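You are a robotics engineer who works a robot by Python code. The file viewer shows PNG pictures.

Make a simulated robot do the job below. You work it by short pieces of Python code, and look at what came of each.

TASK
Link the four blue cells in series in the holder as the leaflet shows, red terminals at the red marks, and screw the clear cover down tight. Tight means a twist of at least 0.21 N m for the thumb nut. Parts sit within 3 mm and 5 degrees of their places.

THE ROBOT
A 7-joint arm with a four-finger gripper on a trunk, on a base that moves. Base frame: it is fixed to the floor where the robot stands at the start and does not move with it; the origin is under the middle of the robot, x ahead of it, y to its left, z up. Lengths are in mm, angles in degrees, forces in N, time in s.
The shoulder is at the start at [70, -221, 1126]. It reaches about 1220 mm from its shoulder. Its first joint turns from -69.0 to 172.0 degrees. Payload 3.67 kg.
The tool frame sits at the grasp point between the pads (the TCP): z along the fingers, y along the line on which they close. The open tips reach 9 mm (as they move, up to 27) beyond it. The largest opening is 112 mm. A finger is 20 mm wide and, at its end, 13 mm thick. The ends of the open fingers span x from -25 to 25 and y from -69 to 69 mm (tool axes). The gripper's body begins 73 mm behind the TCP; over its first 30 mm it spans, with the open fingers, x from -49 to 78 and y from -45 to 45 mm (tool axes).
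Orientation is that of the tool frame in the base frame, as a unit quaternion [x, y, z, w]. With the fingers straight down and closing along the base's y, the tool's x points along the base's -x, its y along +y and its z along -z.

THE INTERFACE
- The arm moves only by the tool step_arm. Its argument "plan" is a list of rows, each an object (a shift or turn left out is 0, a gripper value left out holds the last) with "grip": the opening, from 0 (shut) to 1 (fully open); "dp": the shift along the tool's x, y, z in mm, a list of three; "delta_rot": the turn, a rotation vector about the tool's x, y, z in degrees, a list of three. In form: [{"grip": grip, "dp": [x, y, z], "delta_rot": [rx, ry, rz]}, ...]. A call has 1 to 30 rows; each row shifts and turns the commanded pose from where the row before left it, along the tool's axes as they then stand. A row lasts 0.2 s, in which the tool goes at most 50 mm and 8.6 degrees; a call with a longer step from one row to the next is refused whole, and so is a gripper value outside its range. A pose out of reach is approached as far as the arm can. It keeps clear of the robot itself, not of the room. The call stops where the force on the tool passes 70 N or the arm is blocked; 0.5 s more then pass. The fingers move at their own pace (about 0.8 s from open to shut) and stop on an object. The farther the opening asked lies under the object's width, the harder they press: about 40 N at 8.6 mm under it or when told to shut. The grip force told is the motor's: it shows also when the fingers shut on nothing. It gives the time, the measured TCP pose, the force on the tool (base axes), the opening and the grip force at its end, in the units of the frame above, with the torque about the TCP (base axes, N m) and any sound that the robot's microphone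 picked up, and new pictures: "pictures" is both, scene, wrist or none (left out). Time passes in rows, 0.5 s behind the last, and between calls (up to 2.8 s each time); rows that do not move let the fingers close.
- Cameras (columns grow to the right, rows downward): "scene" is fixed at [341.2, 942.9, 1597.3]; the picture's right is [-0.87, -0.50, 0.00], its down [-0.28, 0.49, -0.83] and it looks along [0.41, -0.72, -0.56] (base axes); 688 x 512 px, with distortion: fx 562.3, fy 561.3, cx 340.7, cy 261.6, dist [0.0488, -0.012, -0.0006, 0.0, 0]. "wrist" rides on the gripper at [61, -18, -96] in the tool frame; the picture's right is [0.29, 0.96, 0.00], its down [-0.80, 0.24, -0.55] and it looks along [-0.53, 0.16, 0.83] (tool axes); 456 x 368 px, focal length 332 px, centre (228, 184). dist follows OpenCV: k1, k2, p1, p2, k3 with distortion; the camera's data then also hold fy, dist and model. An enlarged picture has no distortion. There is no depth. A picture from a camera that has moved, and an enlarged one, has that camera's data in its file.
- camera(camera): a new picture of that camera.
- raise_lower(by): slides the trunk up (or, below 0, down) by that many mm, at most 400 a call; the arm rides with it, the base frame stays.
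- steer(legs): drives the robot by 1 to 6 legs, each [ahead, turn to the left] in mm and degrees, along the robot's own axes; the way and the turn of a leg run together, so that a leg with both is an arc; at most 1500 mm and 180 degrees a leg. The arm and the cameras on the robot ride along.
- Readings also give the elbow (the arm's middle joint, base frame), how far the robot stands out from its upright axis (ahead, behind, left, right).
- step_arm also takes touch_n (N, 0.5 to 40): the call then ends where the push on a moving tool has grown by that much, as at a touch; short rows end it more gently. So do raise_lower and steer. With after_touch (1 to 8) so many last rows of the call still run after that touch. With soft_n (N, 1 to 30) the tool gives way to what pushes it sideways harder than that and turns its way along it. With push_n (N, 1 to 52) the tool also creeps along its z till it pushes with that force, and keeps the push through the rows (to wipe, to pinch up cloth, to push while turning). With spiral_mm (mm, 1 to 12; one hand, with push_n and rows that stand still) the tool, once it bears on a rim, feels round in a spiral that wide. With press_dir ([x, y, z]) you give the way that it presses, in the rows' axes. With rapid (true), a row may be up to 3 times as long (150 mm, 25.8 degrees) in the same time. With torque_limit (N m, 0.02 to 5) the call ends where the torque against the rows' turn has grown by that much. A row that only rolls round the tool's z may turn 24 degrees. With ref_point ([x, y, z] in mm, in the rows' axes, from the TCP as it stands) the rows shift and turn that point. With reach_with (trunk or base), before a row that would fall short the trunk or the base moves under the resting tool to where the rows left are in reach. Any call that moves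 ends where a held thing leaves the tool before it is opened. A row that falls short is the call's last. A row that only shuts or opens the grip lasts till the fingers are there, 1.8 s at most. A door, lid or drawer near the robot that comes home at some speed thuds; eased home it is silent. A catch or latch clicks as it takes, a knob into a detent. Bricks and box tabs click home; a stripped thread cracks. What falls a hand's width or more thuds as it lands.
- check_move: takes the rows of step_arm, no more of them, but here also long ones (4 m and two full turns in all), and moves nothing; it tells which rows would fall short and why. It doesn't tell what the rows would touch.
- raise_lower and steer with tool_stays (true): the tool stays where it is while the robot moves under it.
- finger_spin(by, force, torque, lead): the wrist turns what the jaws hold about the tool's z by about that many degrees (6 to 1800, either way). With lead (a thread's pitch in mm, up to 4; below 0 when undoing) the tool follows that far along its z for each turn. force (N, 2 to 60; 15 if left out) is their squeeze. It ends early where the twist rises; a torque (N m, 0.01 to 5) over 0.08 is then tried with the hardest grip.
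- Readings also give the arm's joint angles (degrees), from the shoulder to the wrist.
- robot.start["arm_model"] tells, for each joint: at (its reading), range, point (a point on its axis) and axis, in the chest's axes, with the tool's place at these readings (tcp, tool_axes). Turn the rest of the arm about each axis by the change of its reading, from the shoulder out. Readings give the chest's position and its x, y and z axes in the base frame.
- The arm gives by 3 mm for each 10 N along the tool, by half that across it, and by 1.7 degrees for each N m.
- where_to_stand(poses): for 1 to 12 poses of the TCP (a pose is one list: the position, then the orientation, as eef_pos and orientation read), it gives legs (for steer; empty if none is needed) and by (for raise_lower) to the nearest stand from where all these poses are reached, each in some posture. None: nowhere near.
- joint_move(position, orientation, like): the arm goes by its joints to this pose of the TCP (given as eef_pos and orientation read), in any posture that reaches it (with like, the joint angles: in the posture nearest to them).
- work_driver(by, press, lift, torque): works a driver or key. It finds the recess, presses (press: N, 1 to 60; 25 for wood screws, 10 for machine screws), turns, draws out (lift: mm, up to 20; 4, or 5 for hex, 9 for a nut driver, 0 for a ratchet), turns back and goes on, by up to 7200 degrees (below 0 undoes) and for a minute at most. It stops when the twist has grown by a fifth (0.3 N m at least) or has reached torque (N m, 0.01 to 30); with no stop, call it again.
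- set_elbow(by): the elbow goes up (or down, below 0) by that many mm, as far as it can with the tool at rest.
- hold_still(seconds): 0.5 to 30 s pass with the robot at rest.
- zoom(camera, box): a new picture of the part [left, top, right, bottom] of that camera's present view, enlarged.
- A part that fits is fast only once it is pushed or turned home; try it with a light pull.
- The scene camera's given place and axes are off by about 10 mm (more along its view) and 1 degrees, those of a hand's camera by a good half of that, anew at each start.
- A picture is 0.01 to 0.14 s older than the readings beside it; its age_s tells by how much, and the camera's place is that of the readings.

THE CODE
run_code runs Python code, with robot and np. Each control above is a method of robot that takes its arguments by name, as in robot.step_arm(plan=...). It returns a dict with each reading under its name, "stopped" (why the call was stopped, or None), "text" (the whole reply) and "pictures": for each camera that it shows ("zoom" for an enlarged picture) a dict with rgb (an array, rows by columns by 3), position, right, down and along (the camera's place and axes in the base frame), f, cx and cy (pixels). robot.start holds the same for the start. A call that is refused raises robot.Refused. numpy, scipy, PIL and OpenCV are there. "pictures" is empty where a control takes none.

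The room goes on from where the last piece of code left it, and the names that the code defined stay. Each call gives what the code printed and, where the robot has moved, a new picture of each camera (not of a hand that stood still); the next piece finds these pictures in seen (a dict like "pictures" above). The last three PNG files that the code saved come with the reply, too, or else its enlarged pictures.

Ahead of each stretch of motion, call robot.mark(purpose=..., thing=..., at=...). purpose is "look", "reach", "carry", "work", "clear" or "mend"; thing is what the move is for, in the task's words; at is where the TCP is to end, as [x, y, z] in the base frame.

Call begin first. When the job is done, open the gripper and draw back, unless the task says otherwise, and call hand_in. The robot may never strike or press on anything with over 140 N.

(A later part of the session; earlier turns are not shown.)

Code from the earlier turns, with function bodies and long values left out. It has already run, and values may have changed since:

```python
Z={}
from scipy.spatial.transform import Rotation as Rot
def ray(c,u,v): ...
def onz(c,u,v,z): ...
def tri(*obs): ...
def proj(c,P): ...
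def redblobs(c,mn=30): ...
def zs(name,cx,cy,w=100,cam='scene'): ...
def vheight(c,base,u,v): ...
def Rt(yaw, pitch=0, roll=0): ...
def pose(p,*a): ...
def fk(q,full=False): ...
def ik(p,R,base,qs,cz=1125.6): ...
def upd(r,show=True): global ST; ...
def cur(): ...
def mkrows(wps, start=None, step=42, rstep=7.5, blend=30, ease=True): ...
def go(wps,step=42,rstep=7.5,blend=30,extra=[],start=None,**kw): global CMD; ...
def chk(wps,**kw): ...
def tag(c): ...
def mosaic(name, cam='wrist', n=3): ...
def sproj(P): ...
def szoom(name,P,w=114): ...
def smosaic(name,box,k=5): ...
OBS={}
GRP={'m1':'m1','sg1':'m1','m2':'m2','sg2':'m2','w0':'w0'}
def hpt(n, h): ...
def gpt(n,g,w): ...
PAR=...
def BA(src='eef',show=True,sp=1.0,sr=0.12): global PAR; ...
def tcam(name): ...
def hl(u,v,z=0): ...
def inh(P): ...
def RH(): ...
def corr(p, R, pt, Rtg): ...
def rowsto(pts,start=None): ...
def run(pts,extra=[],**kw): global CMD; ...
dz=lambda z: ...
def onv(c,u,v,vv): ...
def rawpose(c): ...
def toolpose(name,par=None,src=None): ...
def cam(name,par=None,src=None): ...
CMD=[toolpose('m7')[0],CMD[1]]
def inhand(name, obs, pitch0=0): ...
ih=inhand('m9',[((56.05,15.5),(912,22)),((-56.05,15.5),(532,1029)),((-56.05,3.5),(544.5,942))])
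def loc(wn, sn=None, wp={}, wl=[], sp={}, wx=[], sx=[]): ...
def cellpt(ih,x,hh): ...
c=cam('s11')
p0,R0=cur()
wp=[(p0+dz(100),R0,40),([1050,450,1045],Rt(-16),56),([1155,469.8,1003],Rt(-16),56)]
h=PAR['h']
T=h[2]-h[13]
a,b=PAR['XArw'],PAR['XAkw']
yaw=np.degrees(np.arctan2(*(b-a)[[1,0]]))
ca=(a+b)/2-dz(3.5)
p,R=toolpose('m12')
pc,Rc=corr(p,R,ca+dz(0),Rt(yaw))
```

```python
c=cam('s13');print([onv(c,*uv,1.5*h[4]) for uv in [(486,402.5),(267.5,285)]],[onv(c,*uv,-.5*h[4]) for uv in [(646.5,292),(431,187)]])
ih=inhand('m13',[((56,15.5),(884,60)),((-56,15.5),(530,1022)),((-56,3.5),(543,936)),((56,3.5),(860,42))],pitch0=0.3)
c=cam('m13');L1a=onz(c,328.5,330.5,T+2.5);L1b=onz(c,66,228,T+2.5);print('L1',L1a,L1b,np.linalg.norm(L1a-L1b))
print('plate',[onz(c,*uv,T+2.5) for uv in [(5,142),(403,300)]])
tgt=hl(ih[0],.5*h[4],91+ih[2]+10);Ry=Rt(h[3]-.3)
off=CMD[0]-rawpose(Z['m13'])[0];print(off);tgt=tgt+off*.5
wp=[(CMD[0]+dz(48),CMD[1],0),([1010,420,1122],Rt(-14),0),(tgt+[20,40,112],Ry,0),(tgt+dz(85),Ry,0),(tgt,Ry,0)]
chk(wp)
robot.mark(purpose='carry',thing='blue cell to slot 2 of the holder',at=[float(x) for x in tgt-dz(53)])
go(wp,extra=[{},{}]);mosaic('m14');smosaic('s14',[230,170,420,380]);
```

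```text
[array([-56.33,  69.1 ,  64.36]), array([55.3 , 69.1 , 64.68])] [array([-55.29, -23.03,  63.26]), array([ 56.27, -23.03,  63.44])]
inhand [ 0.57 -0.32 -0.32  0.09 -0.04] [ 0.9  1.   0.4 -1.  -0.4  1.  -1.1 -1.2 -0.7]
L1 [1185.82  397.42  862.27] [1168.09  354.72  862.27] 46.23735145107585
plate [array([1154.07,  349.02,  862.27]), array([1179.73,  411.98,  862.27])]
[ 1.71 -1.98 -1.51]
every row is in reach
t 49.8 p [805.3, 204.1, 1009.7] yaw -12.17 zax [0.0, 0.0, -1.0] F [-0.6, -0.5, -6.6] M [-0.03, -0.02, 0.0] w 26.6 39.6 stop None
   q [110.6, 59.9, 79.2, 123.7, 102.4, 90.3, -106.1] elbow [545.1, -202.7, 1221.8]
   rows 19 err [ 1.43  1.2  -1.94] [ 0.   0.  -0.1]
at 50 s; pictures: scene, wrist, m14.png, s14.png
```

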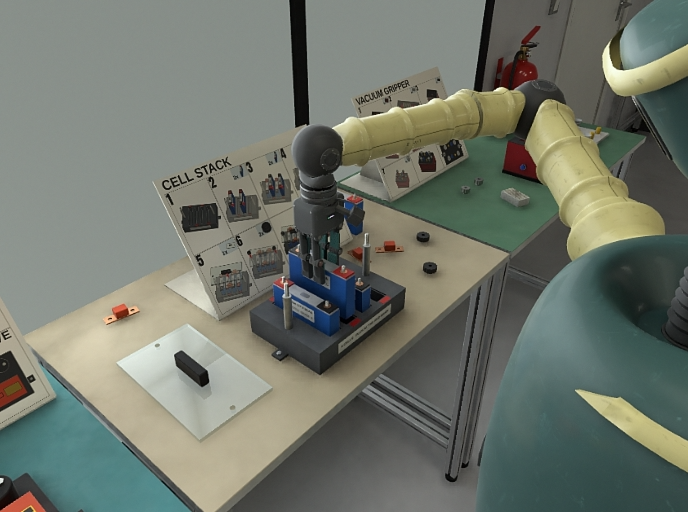

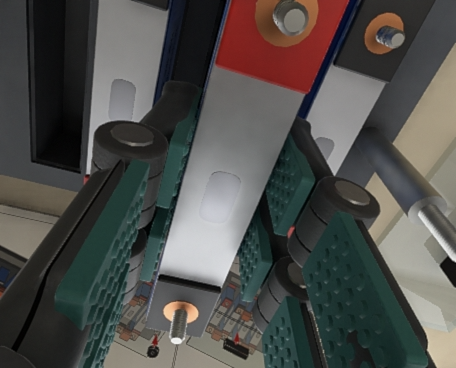

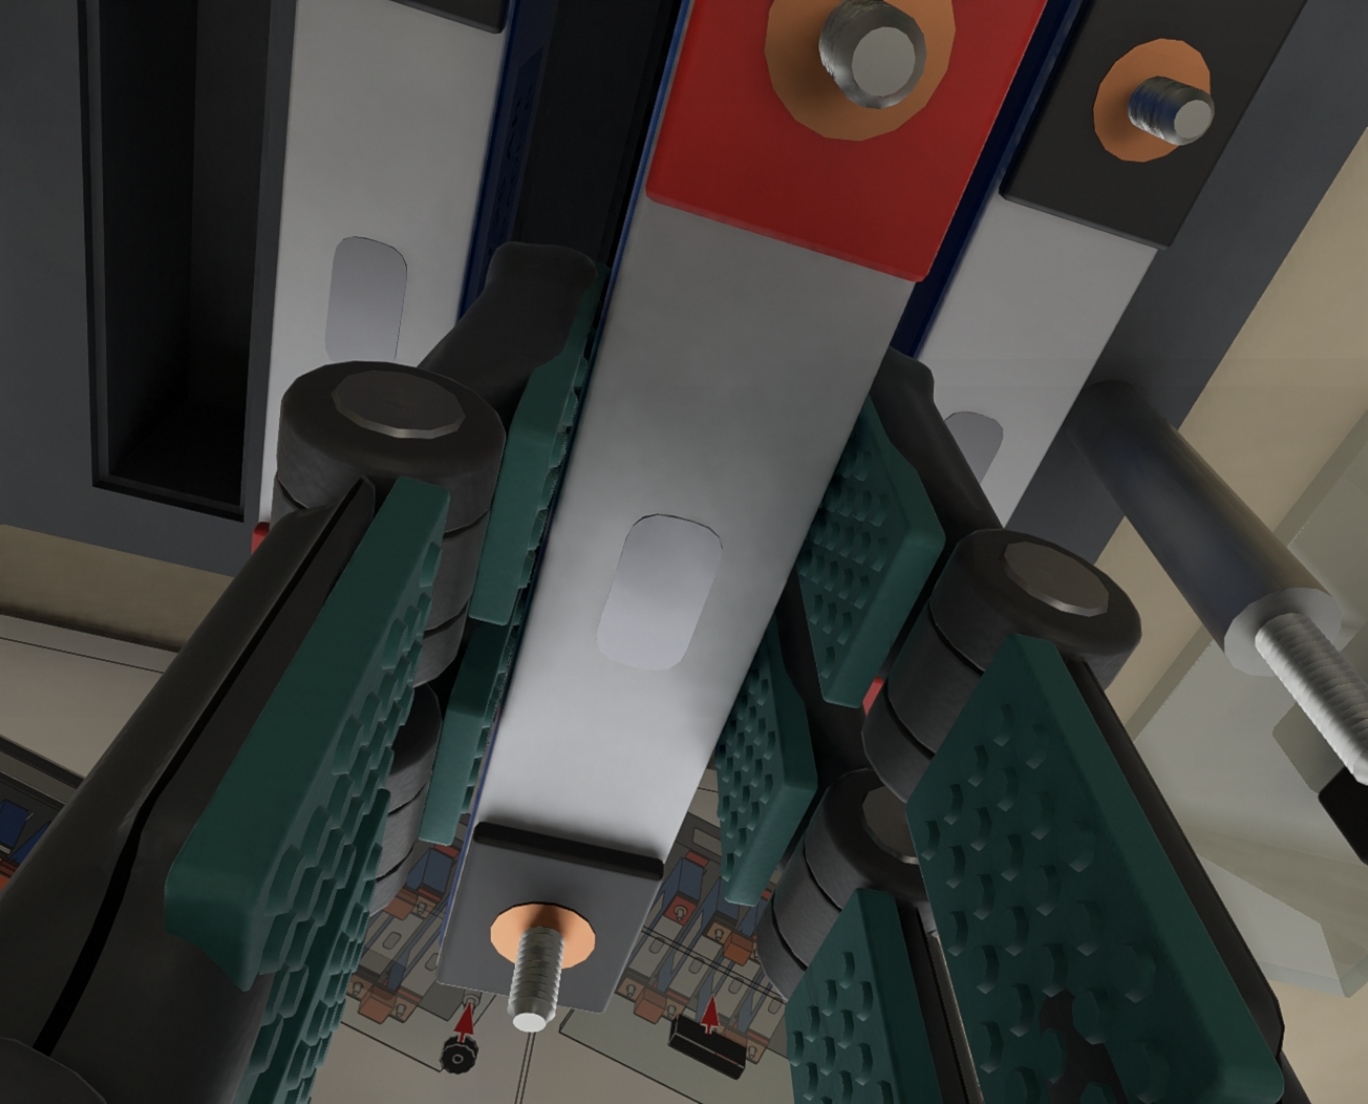

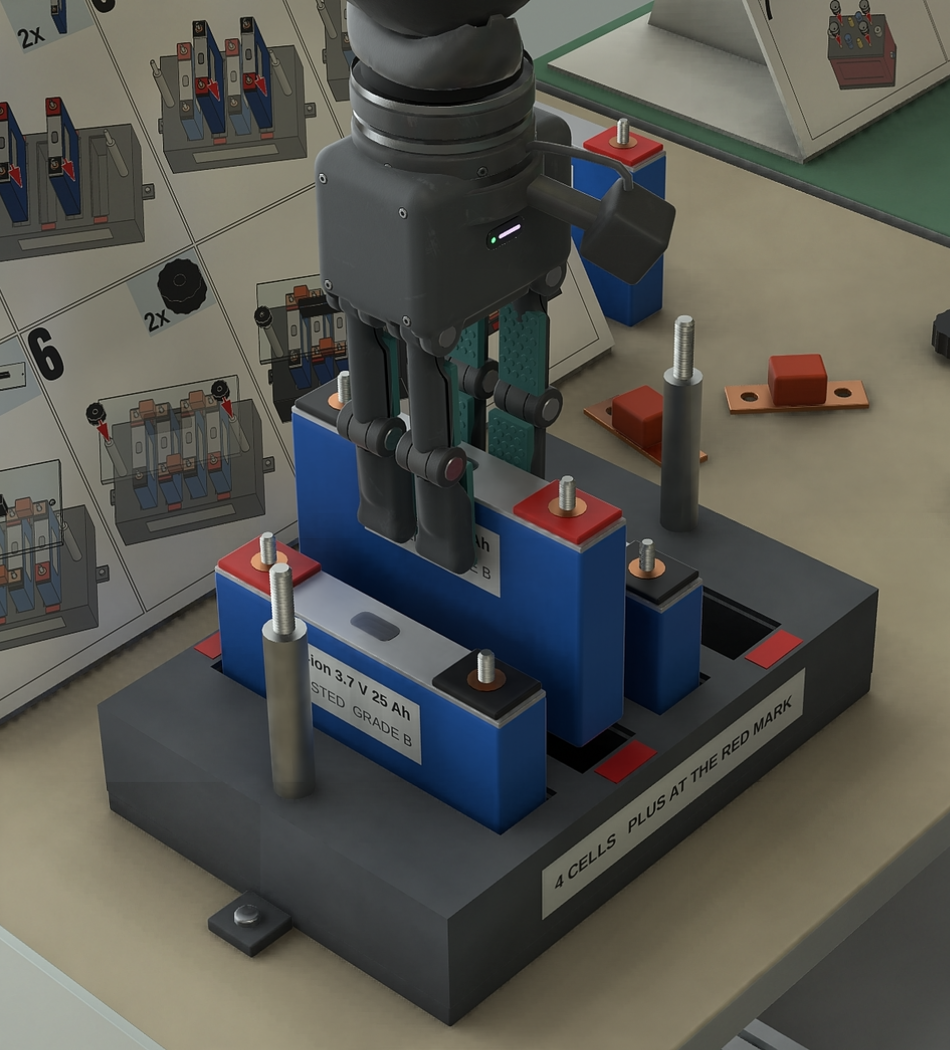

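```python
p,R=loc('m14','s14',wp={'s4fR':(93,486),'s4fL':(244,521),'P1s':(1283,632)},wl=[(1,h[12],0,(1362,139)),(1,h[12],0,(1180,425)),(1,-1.5*h[4]-h[6],0,(77,0))],
  sp={'g.led':(493,240),'g.p+':(447,337),'g.p-':(554.5,277),'g.k+':(454,468),'g.k-':(551.5,408.5)},sx=[(cellpt(ih,56.0,15.5),(567.5,479)),(cellpt(ih,-56.0,15.5),(345,373.5))])
print([inh(p+R.apply(cellpt(ih,x,-91))) for x in (74,0,-74)],.5*h[4])
zb=(p+R.apply(cellpt(ih,0,-91)))[2];print([inh(onz(cam('s14'),*uv,zb)) for uv in [(580,748),(623,715)]])
def wcam(name,p,R):
    t=tcam(name);return dict(position=p+R.apply(t['position']),right=R.apply(t['right']),down=R.apply(t['down']),along=R.apply(t['along']),f=t['f'],cx=t['cx'],cy=t['cy'],rgb=Z[name]['rgb'])
X,e=tri((wcam('m14',p,R),1192,121),(cam('s13'),486,402.5));print(inh(X),e,inh(PAR['Xc3kt']))
```

```text
loc [-0.19 -1.16 -0.56  0.01 -0.01  0.02] res [ 0.7 -0.2 -0.7  0.3 -0.3 -0.4  1.5 -0.7 -1.2  0.2  0.1  0.2  0.3 -0.6 -0.   0.1  0.1 -0.3  0.2 -0.3  1.3 -0.1  0.1]
[array([-72.79,  22.84,   7.6 ]), array([ 1.21, 22.52,  7.51]), array([75.21, 22.19,  7.42])] 23.033003129132084
[array([-71.81,  34.88,   7.51]), array([-71.4 ,   9.19,   7.51])]
[-55.91  68.69  63.93] [0.03929456976074612, 0.039294569760569345] [-56.23 -22.37  63.9 ]
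at 50 s; pictures: none, as the robot has not moved
```

```python
pc=CMD[0]+RH().apply([-1.5,.7,0]);Rc=Rot.from_euler('z',.22,degrees=True)*CMD[1]
run([(pc-dz(z),Rc,0) for z in [2,5,9,13,18,23,28,33,38,42,46,49,51,52.5,54,55.5,57,58.5,60]],touch_n=11)
szoom('s15',hl(0,23,50),130);print(inh(rawpose(tag(robot.camera(camera='wrist')['pictures']['wrist']))[0]))
```

```text
t 53.7 p [802.6, 203.9, 959.8] yaw -11.71 zax [0.006, -0.005, -1.0] F [0.6, -0.6, -7.4] M [-0.02, -0.03, 0.02] w 26.6 39.9 stop stopped in row 17: the force on the tool changed by as much as was asked; the commanded pose now lies on the row's line, as far along as the tool got
   q [107.9, 60.2, 76.2, 125.2, 97.8, 86.5, -105.6] elbow [549.6, -204.6, 1205.0]
   err [0.06 0.01 8.16] [-0.26 -0.32  0.14] inh [ 0.17 22.96 48.09]
 ["stopped in row 17: the force on the tool changed by as much as was asked; the commanded pose now lies on the row's line, as far along as the tool got"]
[ 0.01 22.88 48.41]
at 54 s; pictures: scene, wrist, s15.png
```

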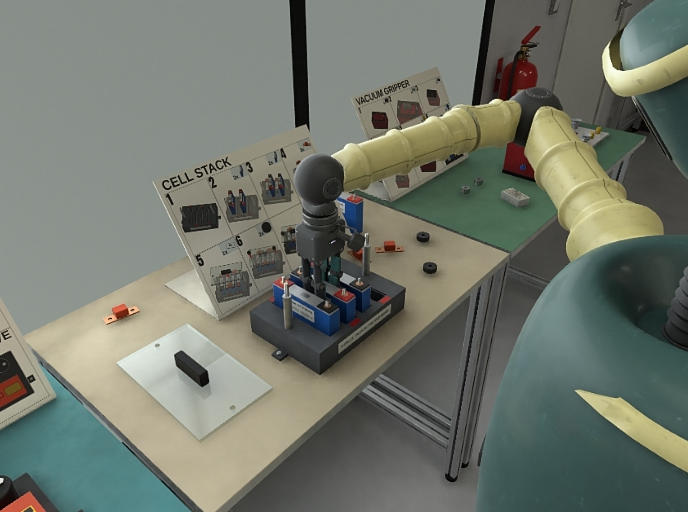

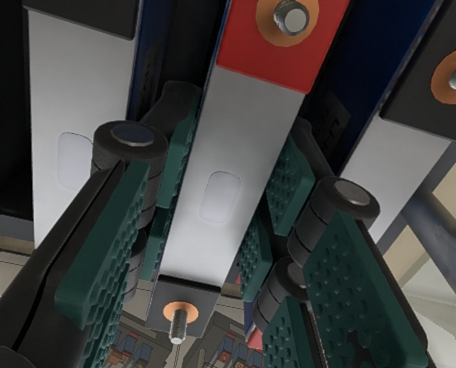

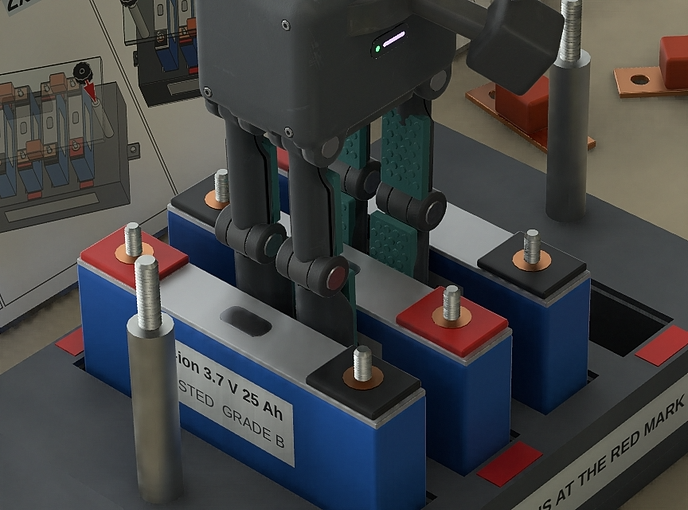

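```python
p0,R0=cur()
robot.mark(purpose='clear',thing='blue cell in slot 2',at=[float(x) for x in p0+dz(45)])
run([(p0-dz(1.8),R0,None),(p0-dz(1.8),R0,32),(p0+dz(12),R0,32),(p0+dz(45),R0,32)])
c=cam('m8');Cr=onz(c,541.5,513,T+94.5);Ck=onz(c,469.5,841,T+94.5);yC=np.degrees(np.arctan2(*(Ck-Cr)[[1,0]]));Cc=(Cr+Ck)/2;Cc[2]=T;print(Cc,yC)
cl=lambda a,l,hh:Cc+Rot.from_euler('z',yC,degrees=True).apply([a,l,hh])
RgC=Rt(yC,22);gC=cl(-42,-.5,95)
robot.mark(purpose='reach',thing='blue cell (beside the leaflet)',at=[float(x) for x in gC])
wp=[(p0+dz(95),R0,40),([870,-70,1050],Rt(yC,16),50),(cl(-62,-.5,148),RgC,50)]
chk(wp+[(gC,RgC),(gC+dz(120),RgC)])
go(wp,blend=25);mosaic('m16');szoom('s16',cur()[0]+[0,0,-10],150);
```

```text
t 55.2 p [801.7, 204.3, 1003.5] yaw -11.59 zax [0.002, 0.002, -1.0] F [-0.2, 0.4, -0.3] M [-0.02, 0.0, 0.04] w 32.4 0.0 stop None
   q [111.4, 60.0, 77.6, 124.2, 102.1, 89.1, -106.3] elbow [545.3, -201.3, 1226.2]
   err [-0.9  0.4 -1.3] [0.36 0.19 0.11] inh [-0.8  23.17 91.79]
[ 976.06 -167.69  859.77] -11.89208931648096
every row is in reach
t 58.2 p [914.3, -154.9, 1004.1] yaw -12.08 zax [0.363, -0.074, -0.929] F [0.3, -0.3, -0.2] M [-0.01, 0.0, -0.01] w 50.3 0.1 stop None
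   q [112.3, 81.6, 74.7, 103.9, 82.9, 77.4, -146.2] elbow [374.1, -275.7, 1158.1]
   rows 12 err [-0.99  0.51 -3.67] [ 0.25  0.19 -0.1 ]
at 58 s; pictures: scene, wrist, m16.png, s16.png
```

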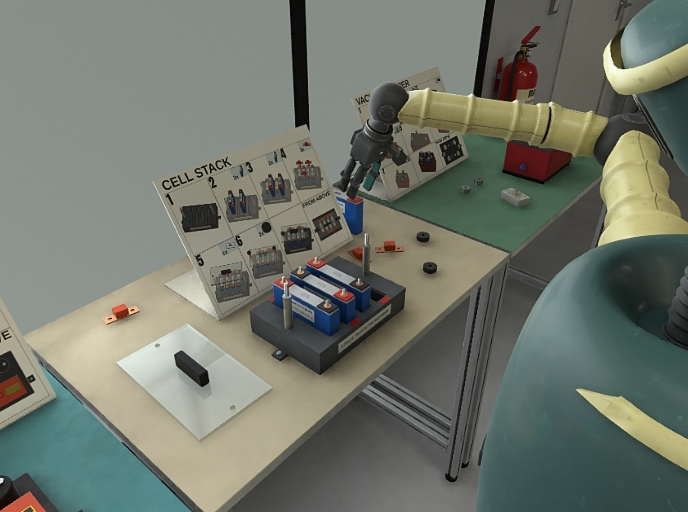

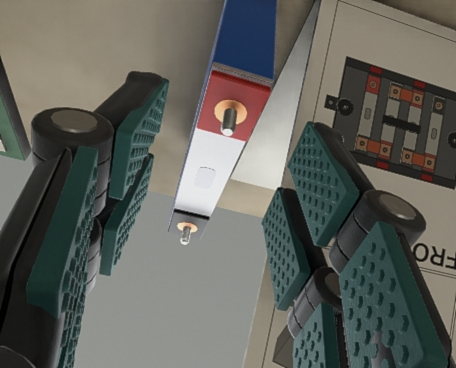

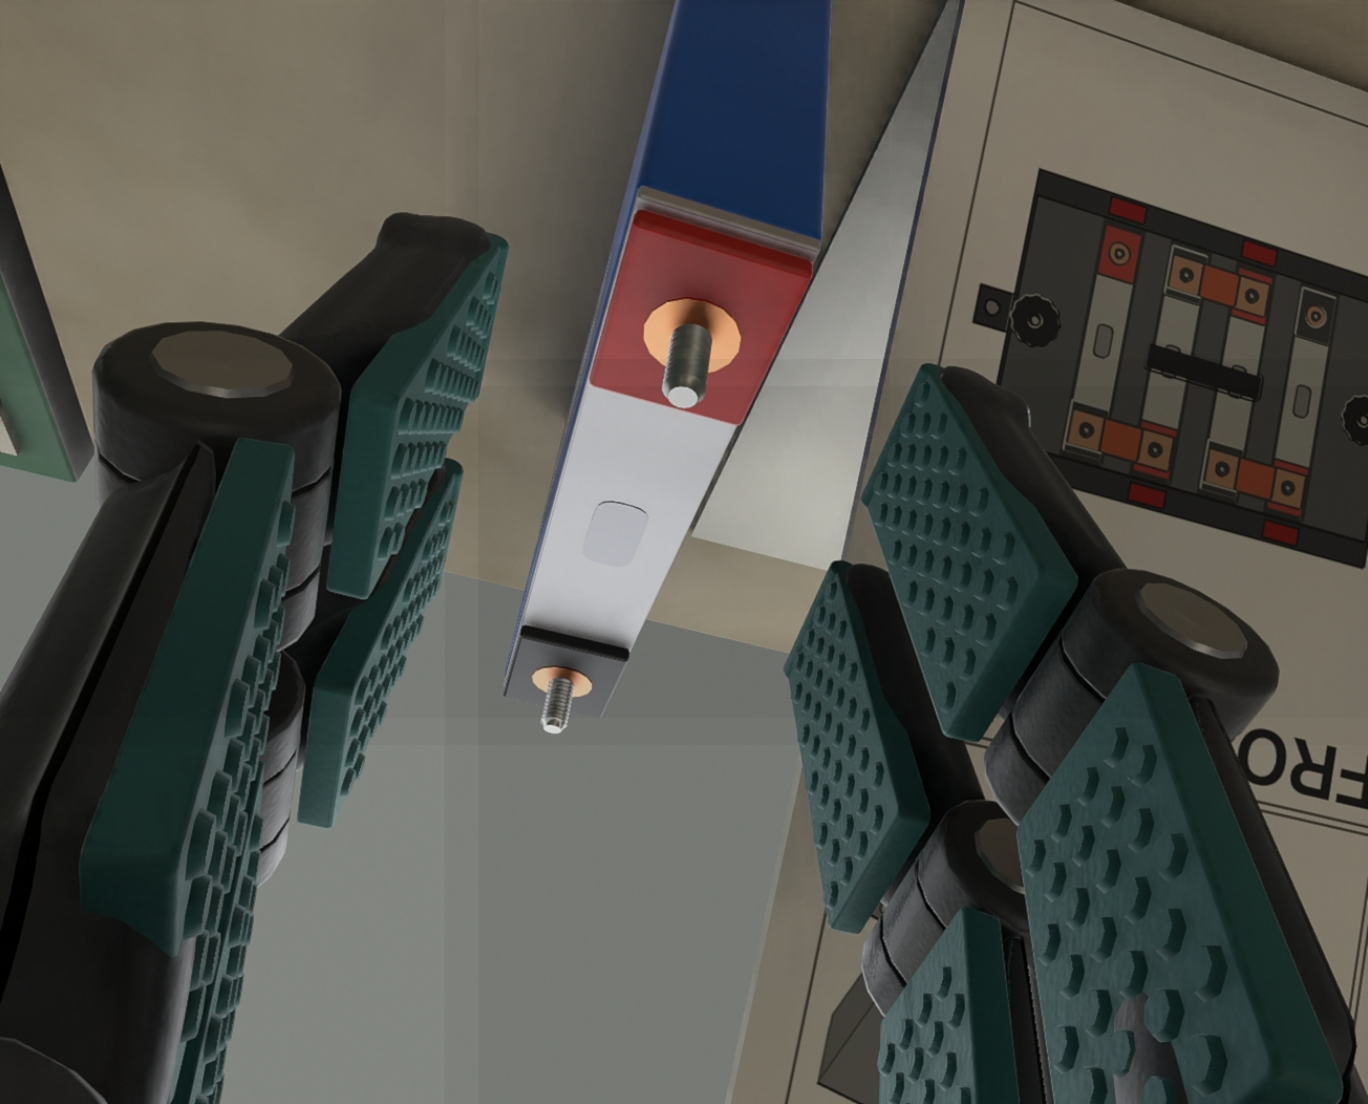

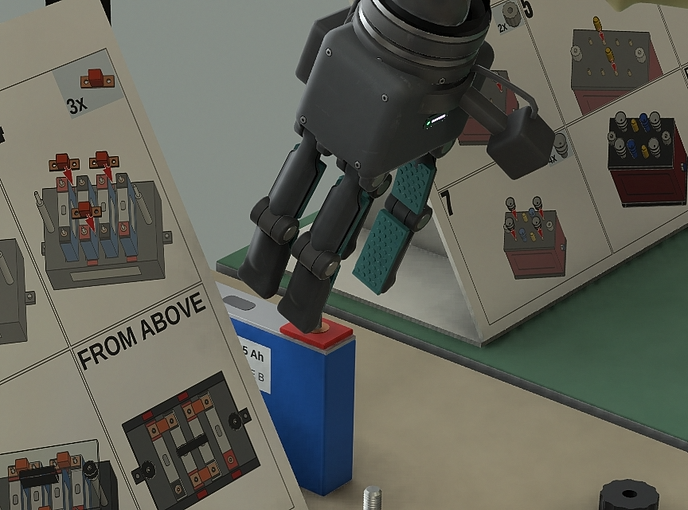

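```python
p,R=loc('m16',wx=[(PAR['XCrw'],(692,335)),(PAR['XCrt'],(683,397)),(PAR['XCv'],(615,535)),(Ck,(562,681.5)),(PAR['XLF1'],(1015,1))])
print(Rot.from_euler('z',-yC,degrees=True).apply(p-Cc))
pc,Rc=corr(p,R,cl(-42,-.2,95),RgC);print(pc-CMD[0])
go([(pc+Rot.from_euler('z',yC,degrees=True).apply([-12,0,30]),Rc,37),(pc,Rc,37)],step=18,extra=[{'grip':0.0}])
mosaic('m17');szoom('s17',cur()[0]+[0,0,-10],150);
```

```text
loc [-0.07 -0.24  0.13 -0.01  0.    0.01] res [-0.3  1.9 -0.1 -1.3  0.3 -0.3 -0.1  0.5  0.  -0.4]
[-63.08  -0.33 144.27]
[ 20.66  -4.21 -49.27]
t 59.8 p [935.7, -159.4, 955.6] yaw -11.93 zax [0.367, -0.078, -0.927] F [1.5, -0.7, 1.0] M [-0.06, -0.46, -0.09] w 26.5 39.4 stop None
   q [109.5, 79.8, 71.9, 101.5, 81.4, 71.9, -145.9] elbow [395.0, -272.5, 1157.9]
   rows 5 err [-0.25  0.22 -2.9 ] [ 0.2   0.16 -0.08]
at 60 s; pictures: scene, wrist, m17.png, s17.png
```

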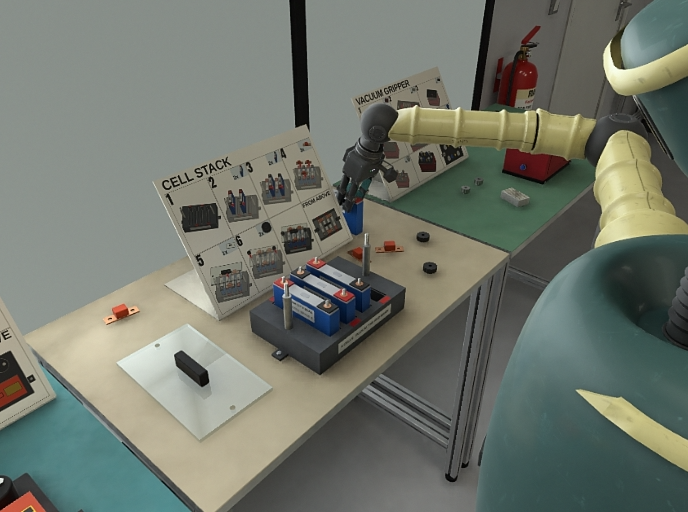

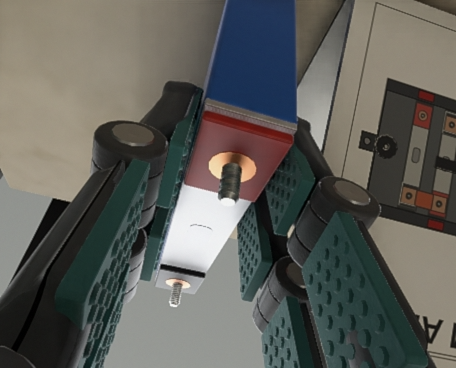

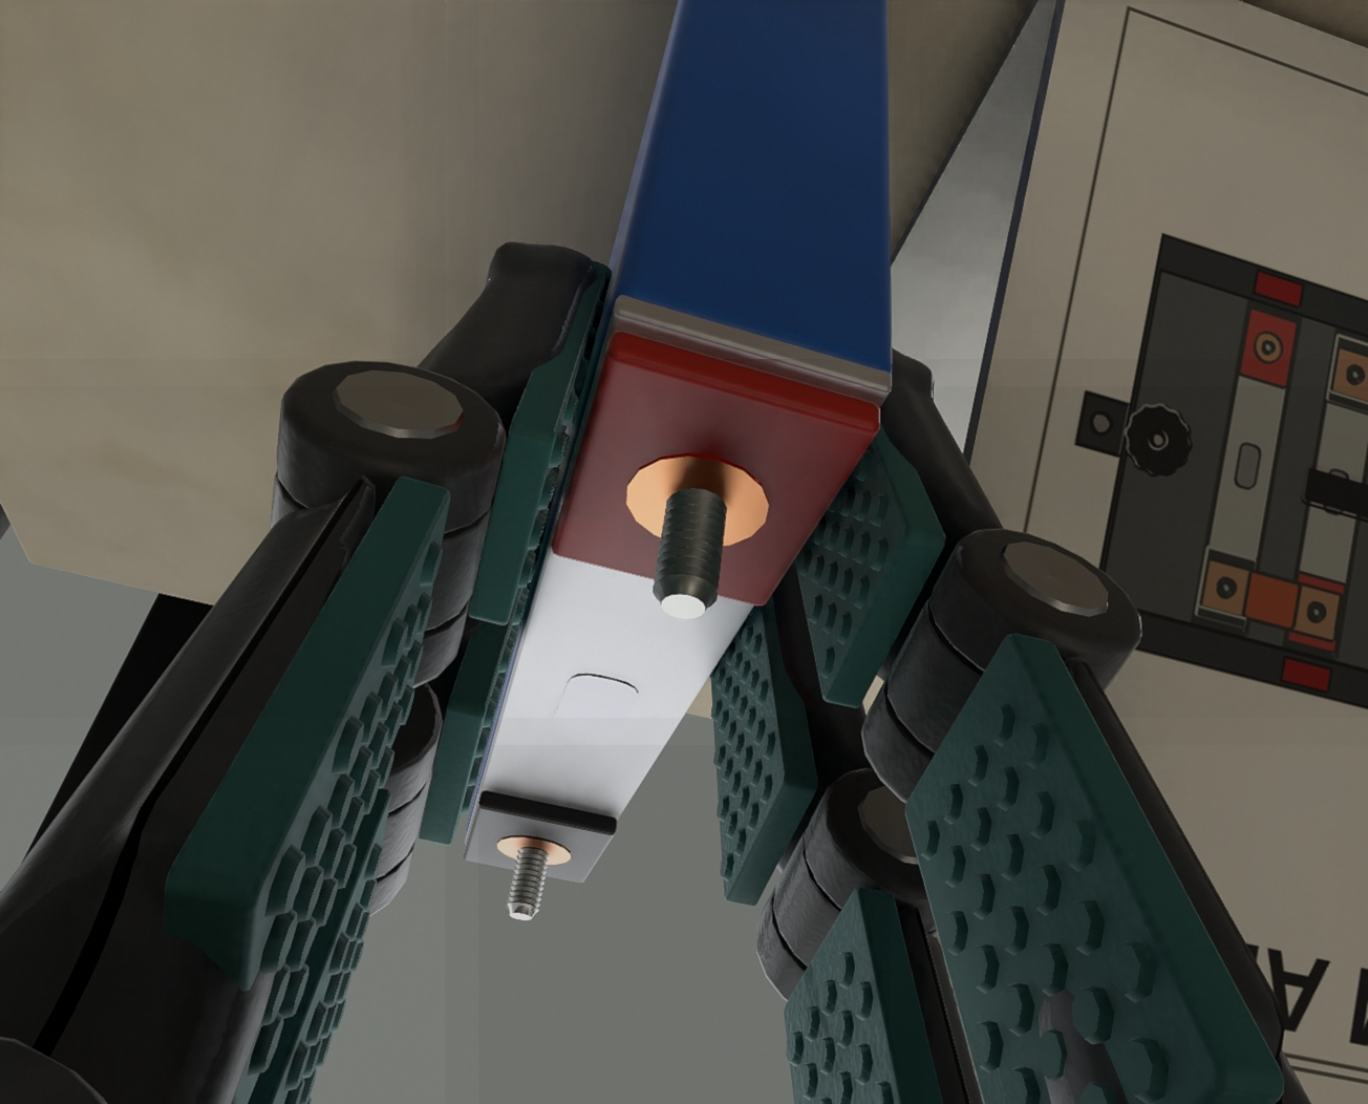

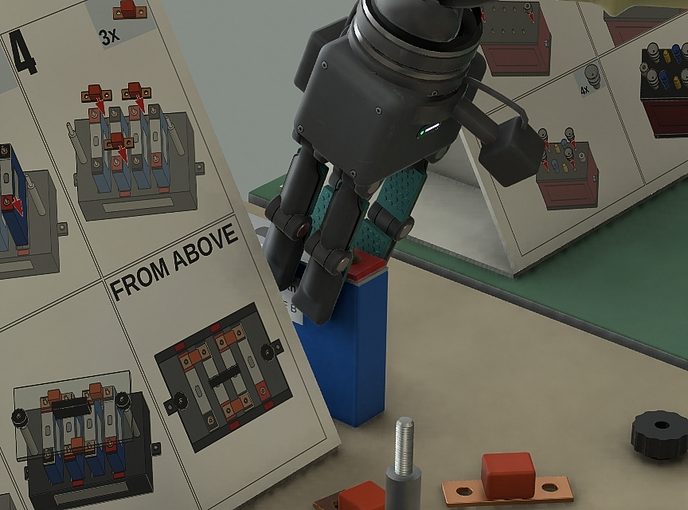

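```python
ih=inhand('m17',[((56,15.5),(683,605)),((-56,15.5),(521.5,915)),((-56,3.5),(534,850.5)),((56,3.5),(698,500))],pitch0=22)
RgH=Rt(h[3],22)
tgt=hl(0,-1.5*h[4],12)-RgH.apply(cellpt(ih,0,-91))
off=CMD[0]-rawpose(Z['m17'])[0];print(off,inh(tgt));tgt=tgt+off
wp=[(cl(-50,-1,140),CMD[1],0),(cl(-175,-2,272),RgH,0),(tgt+[-5,-40,112],RgH,0),(tgt+dz(85),RgH,0),(tgt,RgH,0)]
chk(wp)
robot.mark(purpose='carry',thing='blue cell to slot 4 of the holder',at=[float(x) for x in tgt-dz(57)])
go(wp,step=36,extra=[{},{}]);mosaic('m18');smosaic('s18',[250,170,440,380]);
```

```text
inhand [-35.3   -0.16  20.11  22.32  -0.2 ] [ 0.5 -0.6 -0.5  0.6  0.4 -0.4 -0.5  0.5  1.1]
[ 0.36 -0.05  2.68] [-39.75 -68.81 108.42]
every row is in reach
t 63.9 p [745.5, 123.0, 1021.2] yaw -11.74 zax [0.356, -0.068, -0.932] F [0.9, 0.3, -6.8] M [0.03, 0.25, 0.02] w 26.5 39.8 stop None
   q [114.5, 77.1, 79.4, 140.0, 83.5, 88.0, -106.9] elbow [411.0, -266.9, 1182.9]
   rows 20 err [ 0.34  0.85 -1.62] [0.45 0.64 0.15]
at 64 s; pictures: scene, wrist, m18.png, s18.png
```

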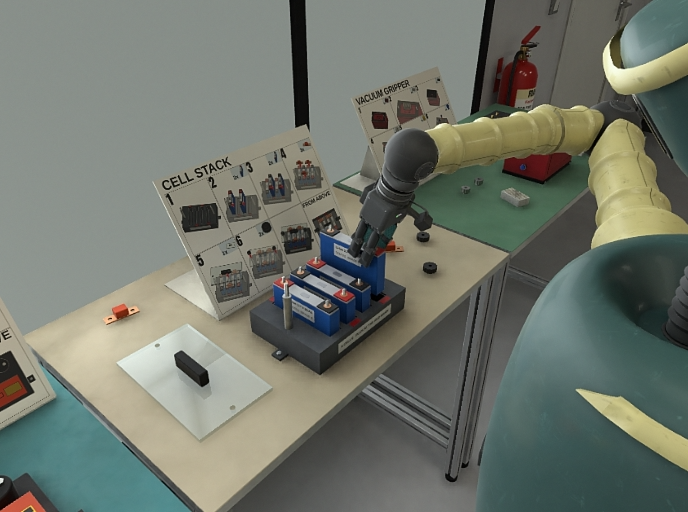

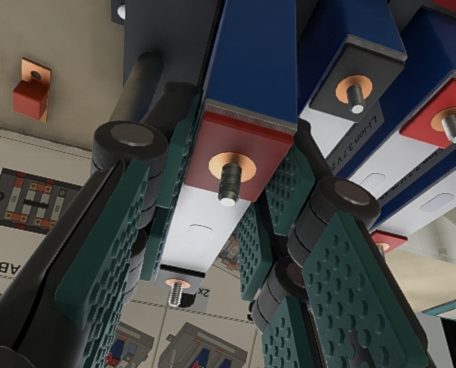

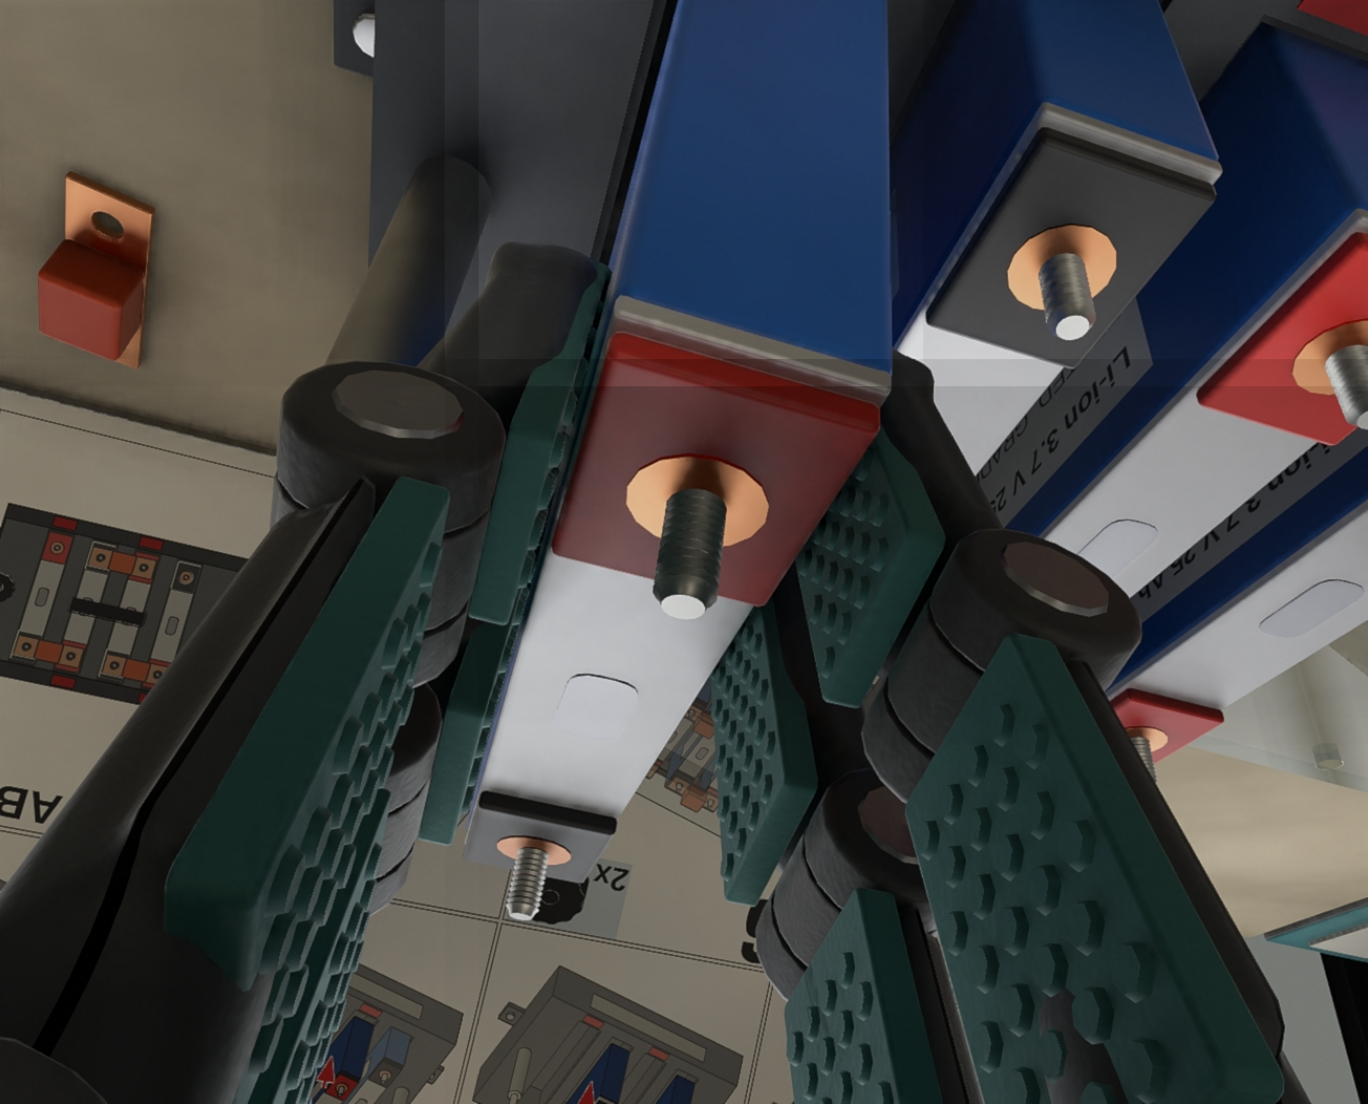

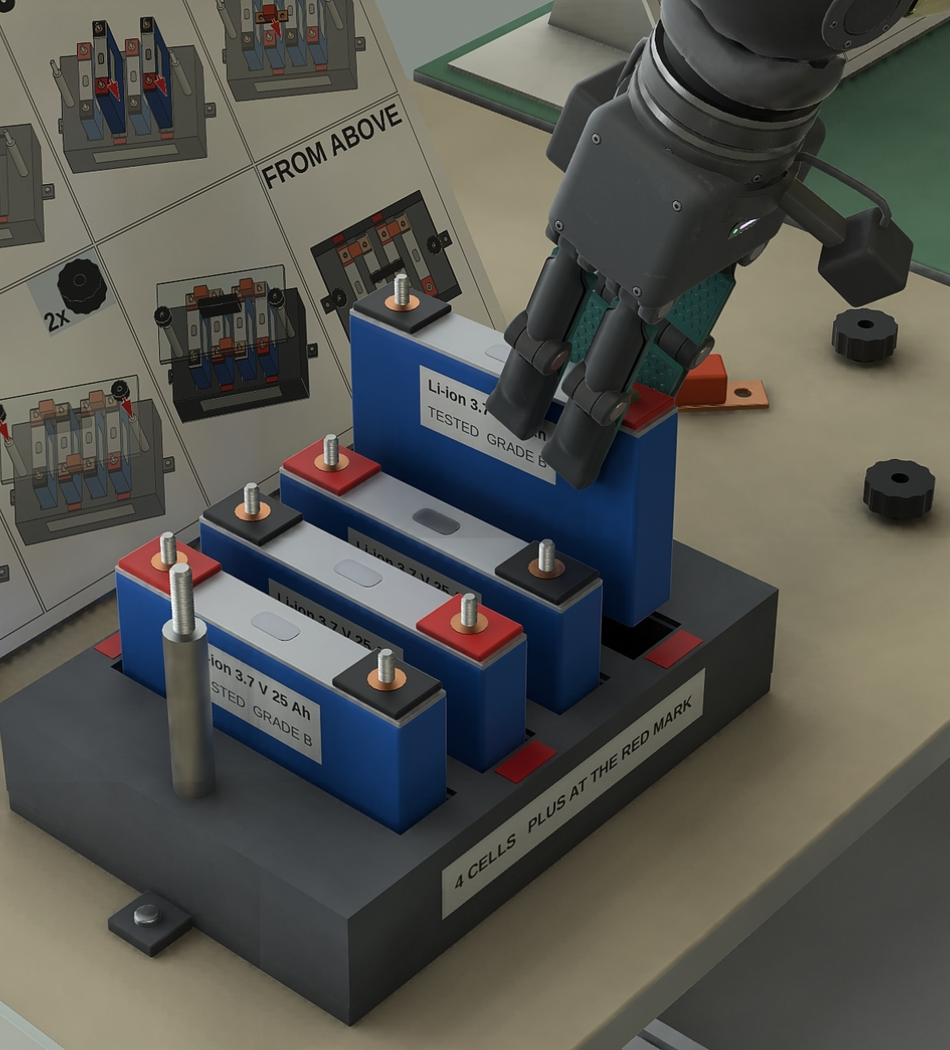

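```python
p,R=loc('m18','s18',wp={'s2nR':(1265,15)},wl=[(1,-h[12],0,(375,0)),(1,-h[12],0,(369,250)),(1,-1.5*h[4]-h[6],0,(657,0)),(1,-1.5*h[4]-h[6],0,(591,250))],wx=[(PAR['Xc3kt'],(1072,327))],
  sp={'g.k+':(618,412),'g.k-':(706,356.5)},sx=[(cellpt(ih,-56.0,15.5),(402,276.5))])
print([inh(p+R.apply(cellpt(ih,x,-91))) for x in (74,0,-74)],inh(p+R.apply(cellpt(ih,0,0))),-1.5*h[4])
zb=(p+R.apply(cellpt(ih,74,-91)))[2];print([inh(onz(cam('s18'),*uv,zb)) for uv in [(632,628),(670,598)]])
Rtg=Rt(h[3])*Rot.from_euler('yz',ih[3:5],degrees=True).inv()
pt=hl(0,-1.5*h[4],8)-Rtg.apply(cellpt(ih,0,-91))
pc,Rc=corr(p,R,pt,Rtg);print(RH().inv().apply(pc-CMD[0]),(Rc*CMD[1].inv()).as_rotvec(degrees=True))
```

```text
loc [-0.53 -0.16 -0.35 -0.   -0.05 -0.01] res [-0.4  1.1  0.5 -0.4 -0.1  0.1  1.2 -0.7 -0.9 -0.6 -3.  -0.7  0.5  0.2]
[array([-75.09, -68.27,  13.61]), array([ -1.11, -67.74,  12.26]), array([ 72.88, -67.21,  10.91])] [  0.56 -68.09 103.24] -69.09900938739625
[array([-73.8 , -54.83,  13.61]), array([-73.04, -80.48,  13.61])]
[-0.66 -0.7  -4.98] [-0.44 -0.98 -0.41]
at 64 s; pictures: none, as the robot has not moved
```

```python
pc=pc+RH().apply([-.3,0,0])
run([(pc-dz(z),Rc,0) for z in [-1,2,5,9,13,18,23,28,33,38,42,46,49,51,52.5,54,55.5,57,58.5,60]],touch_n=11)
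szoom('s19',hl(0,-69,50),130);p,R=rawpose(tag(robot.camera(camera='wrist')['pictures']['wrist']));print([inh(p+R.apply(cellpt(ih,x,0))) for x in (74,0,-74)])
```

```text
t 67.9 p [743.5, 122.5, 966.2] yaw -12.02 zax [0.374, -0.083, -0.924] F [0.2, -0.4, -4.3] M [-0.01, 0.36, 0.0] w 26.5 40.0 stop stopped in row 17: the force on the tool changed by as much as was asked; the commanded pose now lies on the row's line, as far along as the tool got
   q [111.0, 77.9, 74.8, 142.0, 75.0, 84.1, -104.2] elbow [407.3, -268.4, 1166.1]
   err [-0.58  0.84  8.36] [0.16 0.5  0.08] inh [-41.09 -68.78  54.49]
 ["stopped in row 17: the force on the tool changed by as much as was asked; the commanded pose now lies on the row's line, as far along as the tool got"]
[array([-74.91, -68.97,  49.43]), array([ -0.91, -69.09,  49.63]), array([ 73.09, -69.21,  49.84])]
at 68 s; pictures: scene, wrist, s19.png
```

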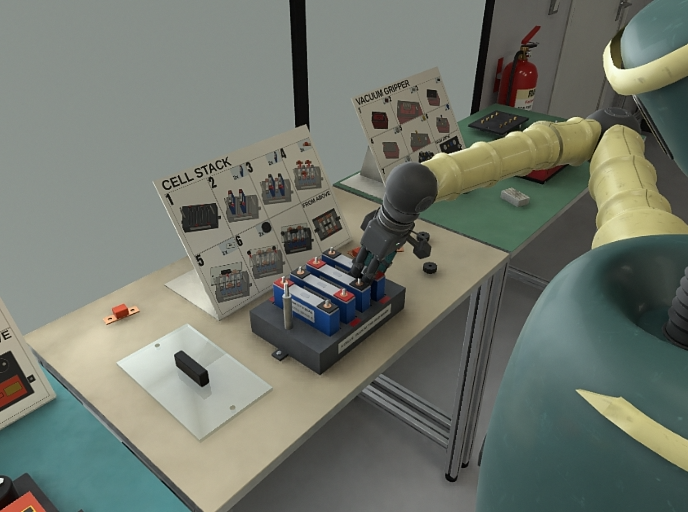

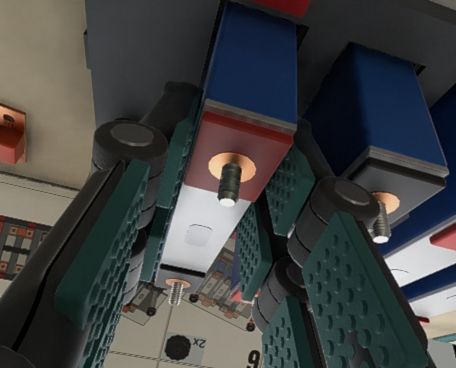

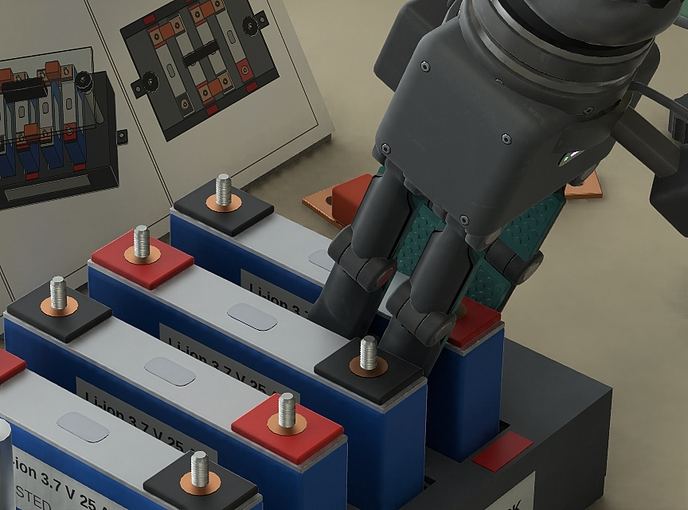

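```python
c=cam('s19');print([inh(onz(c,*uv,h[2]+63.9)) for uv in [(223,177),(141.5,228.5),(57.5,279),(368,339),(287,396),(199,454)]])
c=cam('m8');L3a=onz(c,1010,59,T+2.5);L3b=onz(c,910,221,T+2.5);q=[onz(c,*uv,T+2.5) for uv in [(857,238),(921,272),(1069,39)]];print('plate',np.linalg.norm(q[0]-q[1]),np.linalg.norm(q[2]-q[1]))
L3=(L3a+L3b)/2;y3=np.degrees(np.arctan2(*(L3b-L3a)[[1,0]]));print(L3,y3,'knob top',vheight(cam('m18'),L3,82,308)-[0,0,T],vheight(cam('s13'),(PAR['XL2a']+PAR['XL2b'])/2,797,116)-[0,0,T])
q=[onz(c,*uv,T+19) for uv in [(964,84),(1034,126),(978,217),(910,180)]];print('knob',[np.linalg.norm(q[i]-q[i-1]) for i in range(4)])
p0,R0=cur();up=RH().apply([-.2,0,1])
robot.mark(purpose='clear',thing='blue cell in slot 4',at=[float(x) for x in p0+45*up])
run([(p0-dz(.7),R0,None),(p0-dz(.7),R0,32),(p0+12*up,R0,32),(p0+45*up,R0,32)])
g3=np.r_[L3[:2],T+31]
robot.mark(purpose='reach',thing='link (first)',at=[float(x) for x in g3])
wp=[(p0+[-5,-10,88],Rt(-13,15),34),([815,-20,1045],Rt(y3,3),44),(g3+Rt(y3).apply([14,0,-48]),Rt(y3),44)]
chk(wp+[(g3,Rt(y3))])
go(wp,blend=22);mosaic('m20');smosaic('s20',[250,170,440,380]);
```

```text
[array([ 57.21, -70.49,  63.9 ]), array([ 56.08, -22.48,  63.9 ]), array([56.18, 23.16, 63.9 ]), array([-55.55, -22.21,  63.9 ]), array([-56.07,  23.26,  63.9 ]), array([-55.13,  68.29,  63.9 ])]
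plate 21.60590949764829 67.14740151940589
[854.08 -54.23 862.27] -23.900432024629033 knob top [853.81 -54.52  15.46] [ 805.61 -119.2    18.57]
knob [np.float64(25.011003349352087), np.float64(21.335720971991098), np.float64(24.72795316193373), np.float64(21.205001996325645)]
t 69.4 p [736.1, 123.1, 1012.4] yaw -11.94 zax [0.382, -0.081, -0.921] F [0.0, -0.1, -0.2] M [0.0, 0.02, 0.01] w 32.4 0.0 stop None
   q [115.4, 78.1, 77.2, 142.3, 80.5, 87.3, -105.2] elbow [404.1, -268.4, 1180.1]
   err [ 1.41 -1.24  1.2 ] [ 0.04 -0.46  0.14] inh [-48.45 -69.71 100.69]
every row is in reach
t 71.6 p [840.9, -50.0, 940.4] yaw -24.13 zax [0.007, 0.003, -1.0] F [-0.1, 0.4, -0.2] M [0.02, -0.04, 0.0] w 44.5 0.1 stop None
   q [108.4, 77.8, 73.0, 110.8, 93.8, 89.1, -124.5] elbow [410.3, -268.7, 1160.3]
   rows 9 err [-0.38 -1.44  1.63] [ 0.15 -0.38 -0.23]
at 72 s; pictures: scene, wrist, m20.png, s20.png
```

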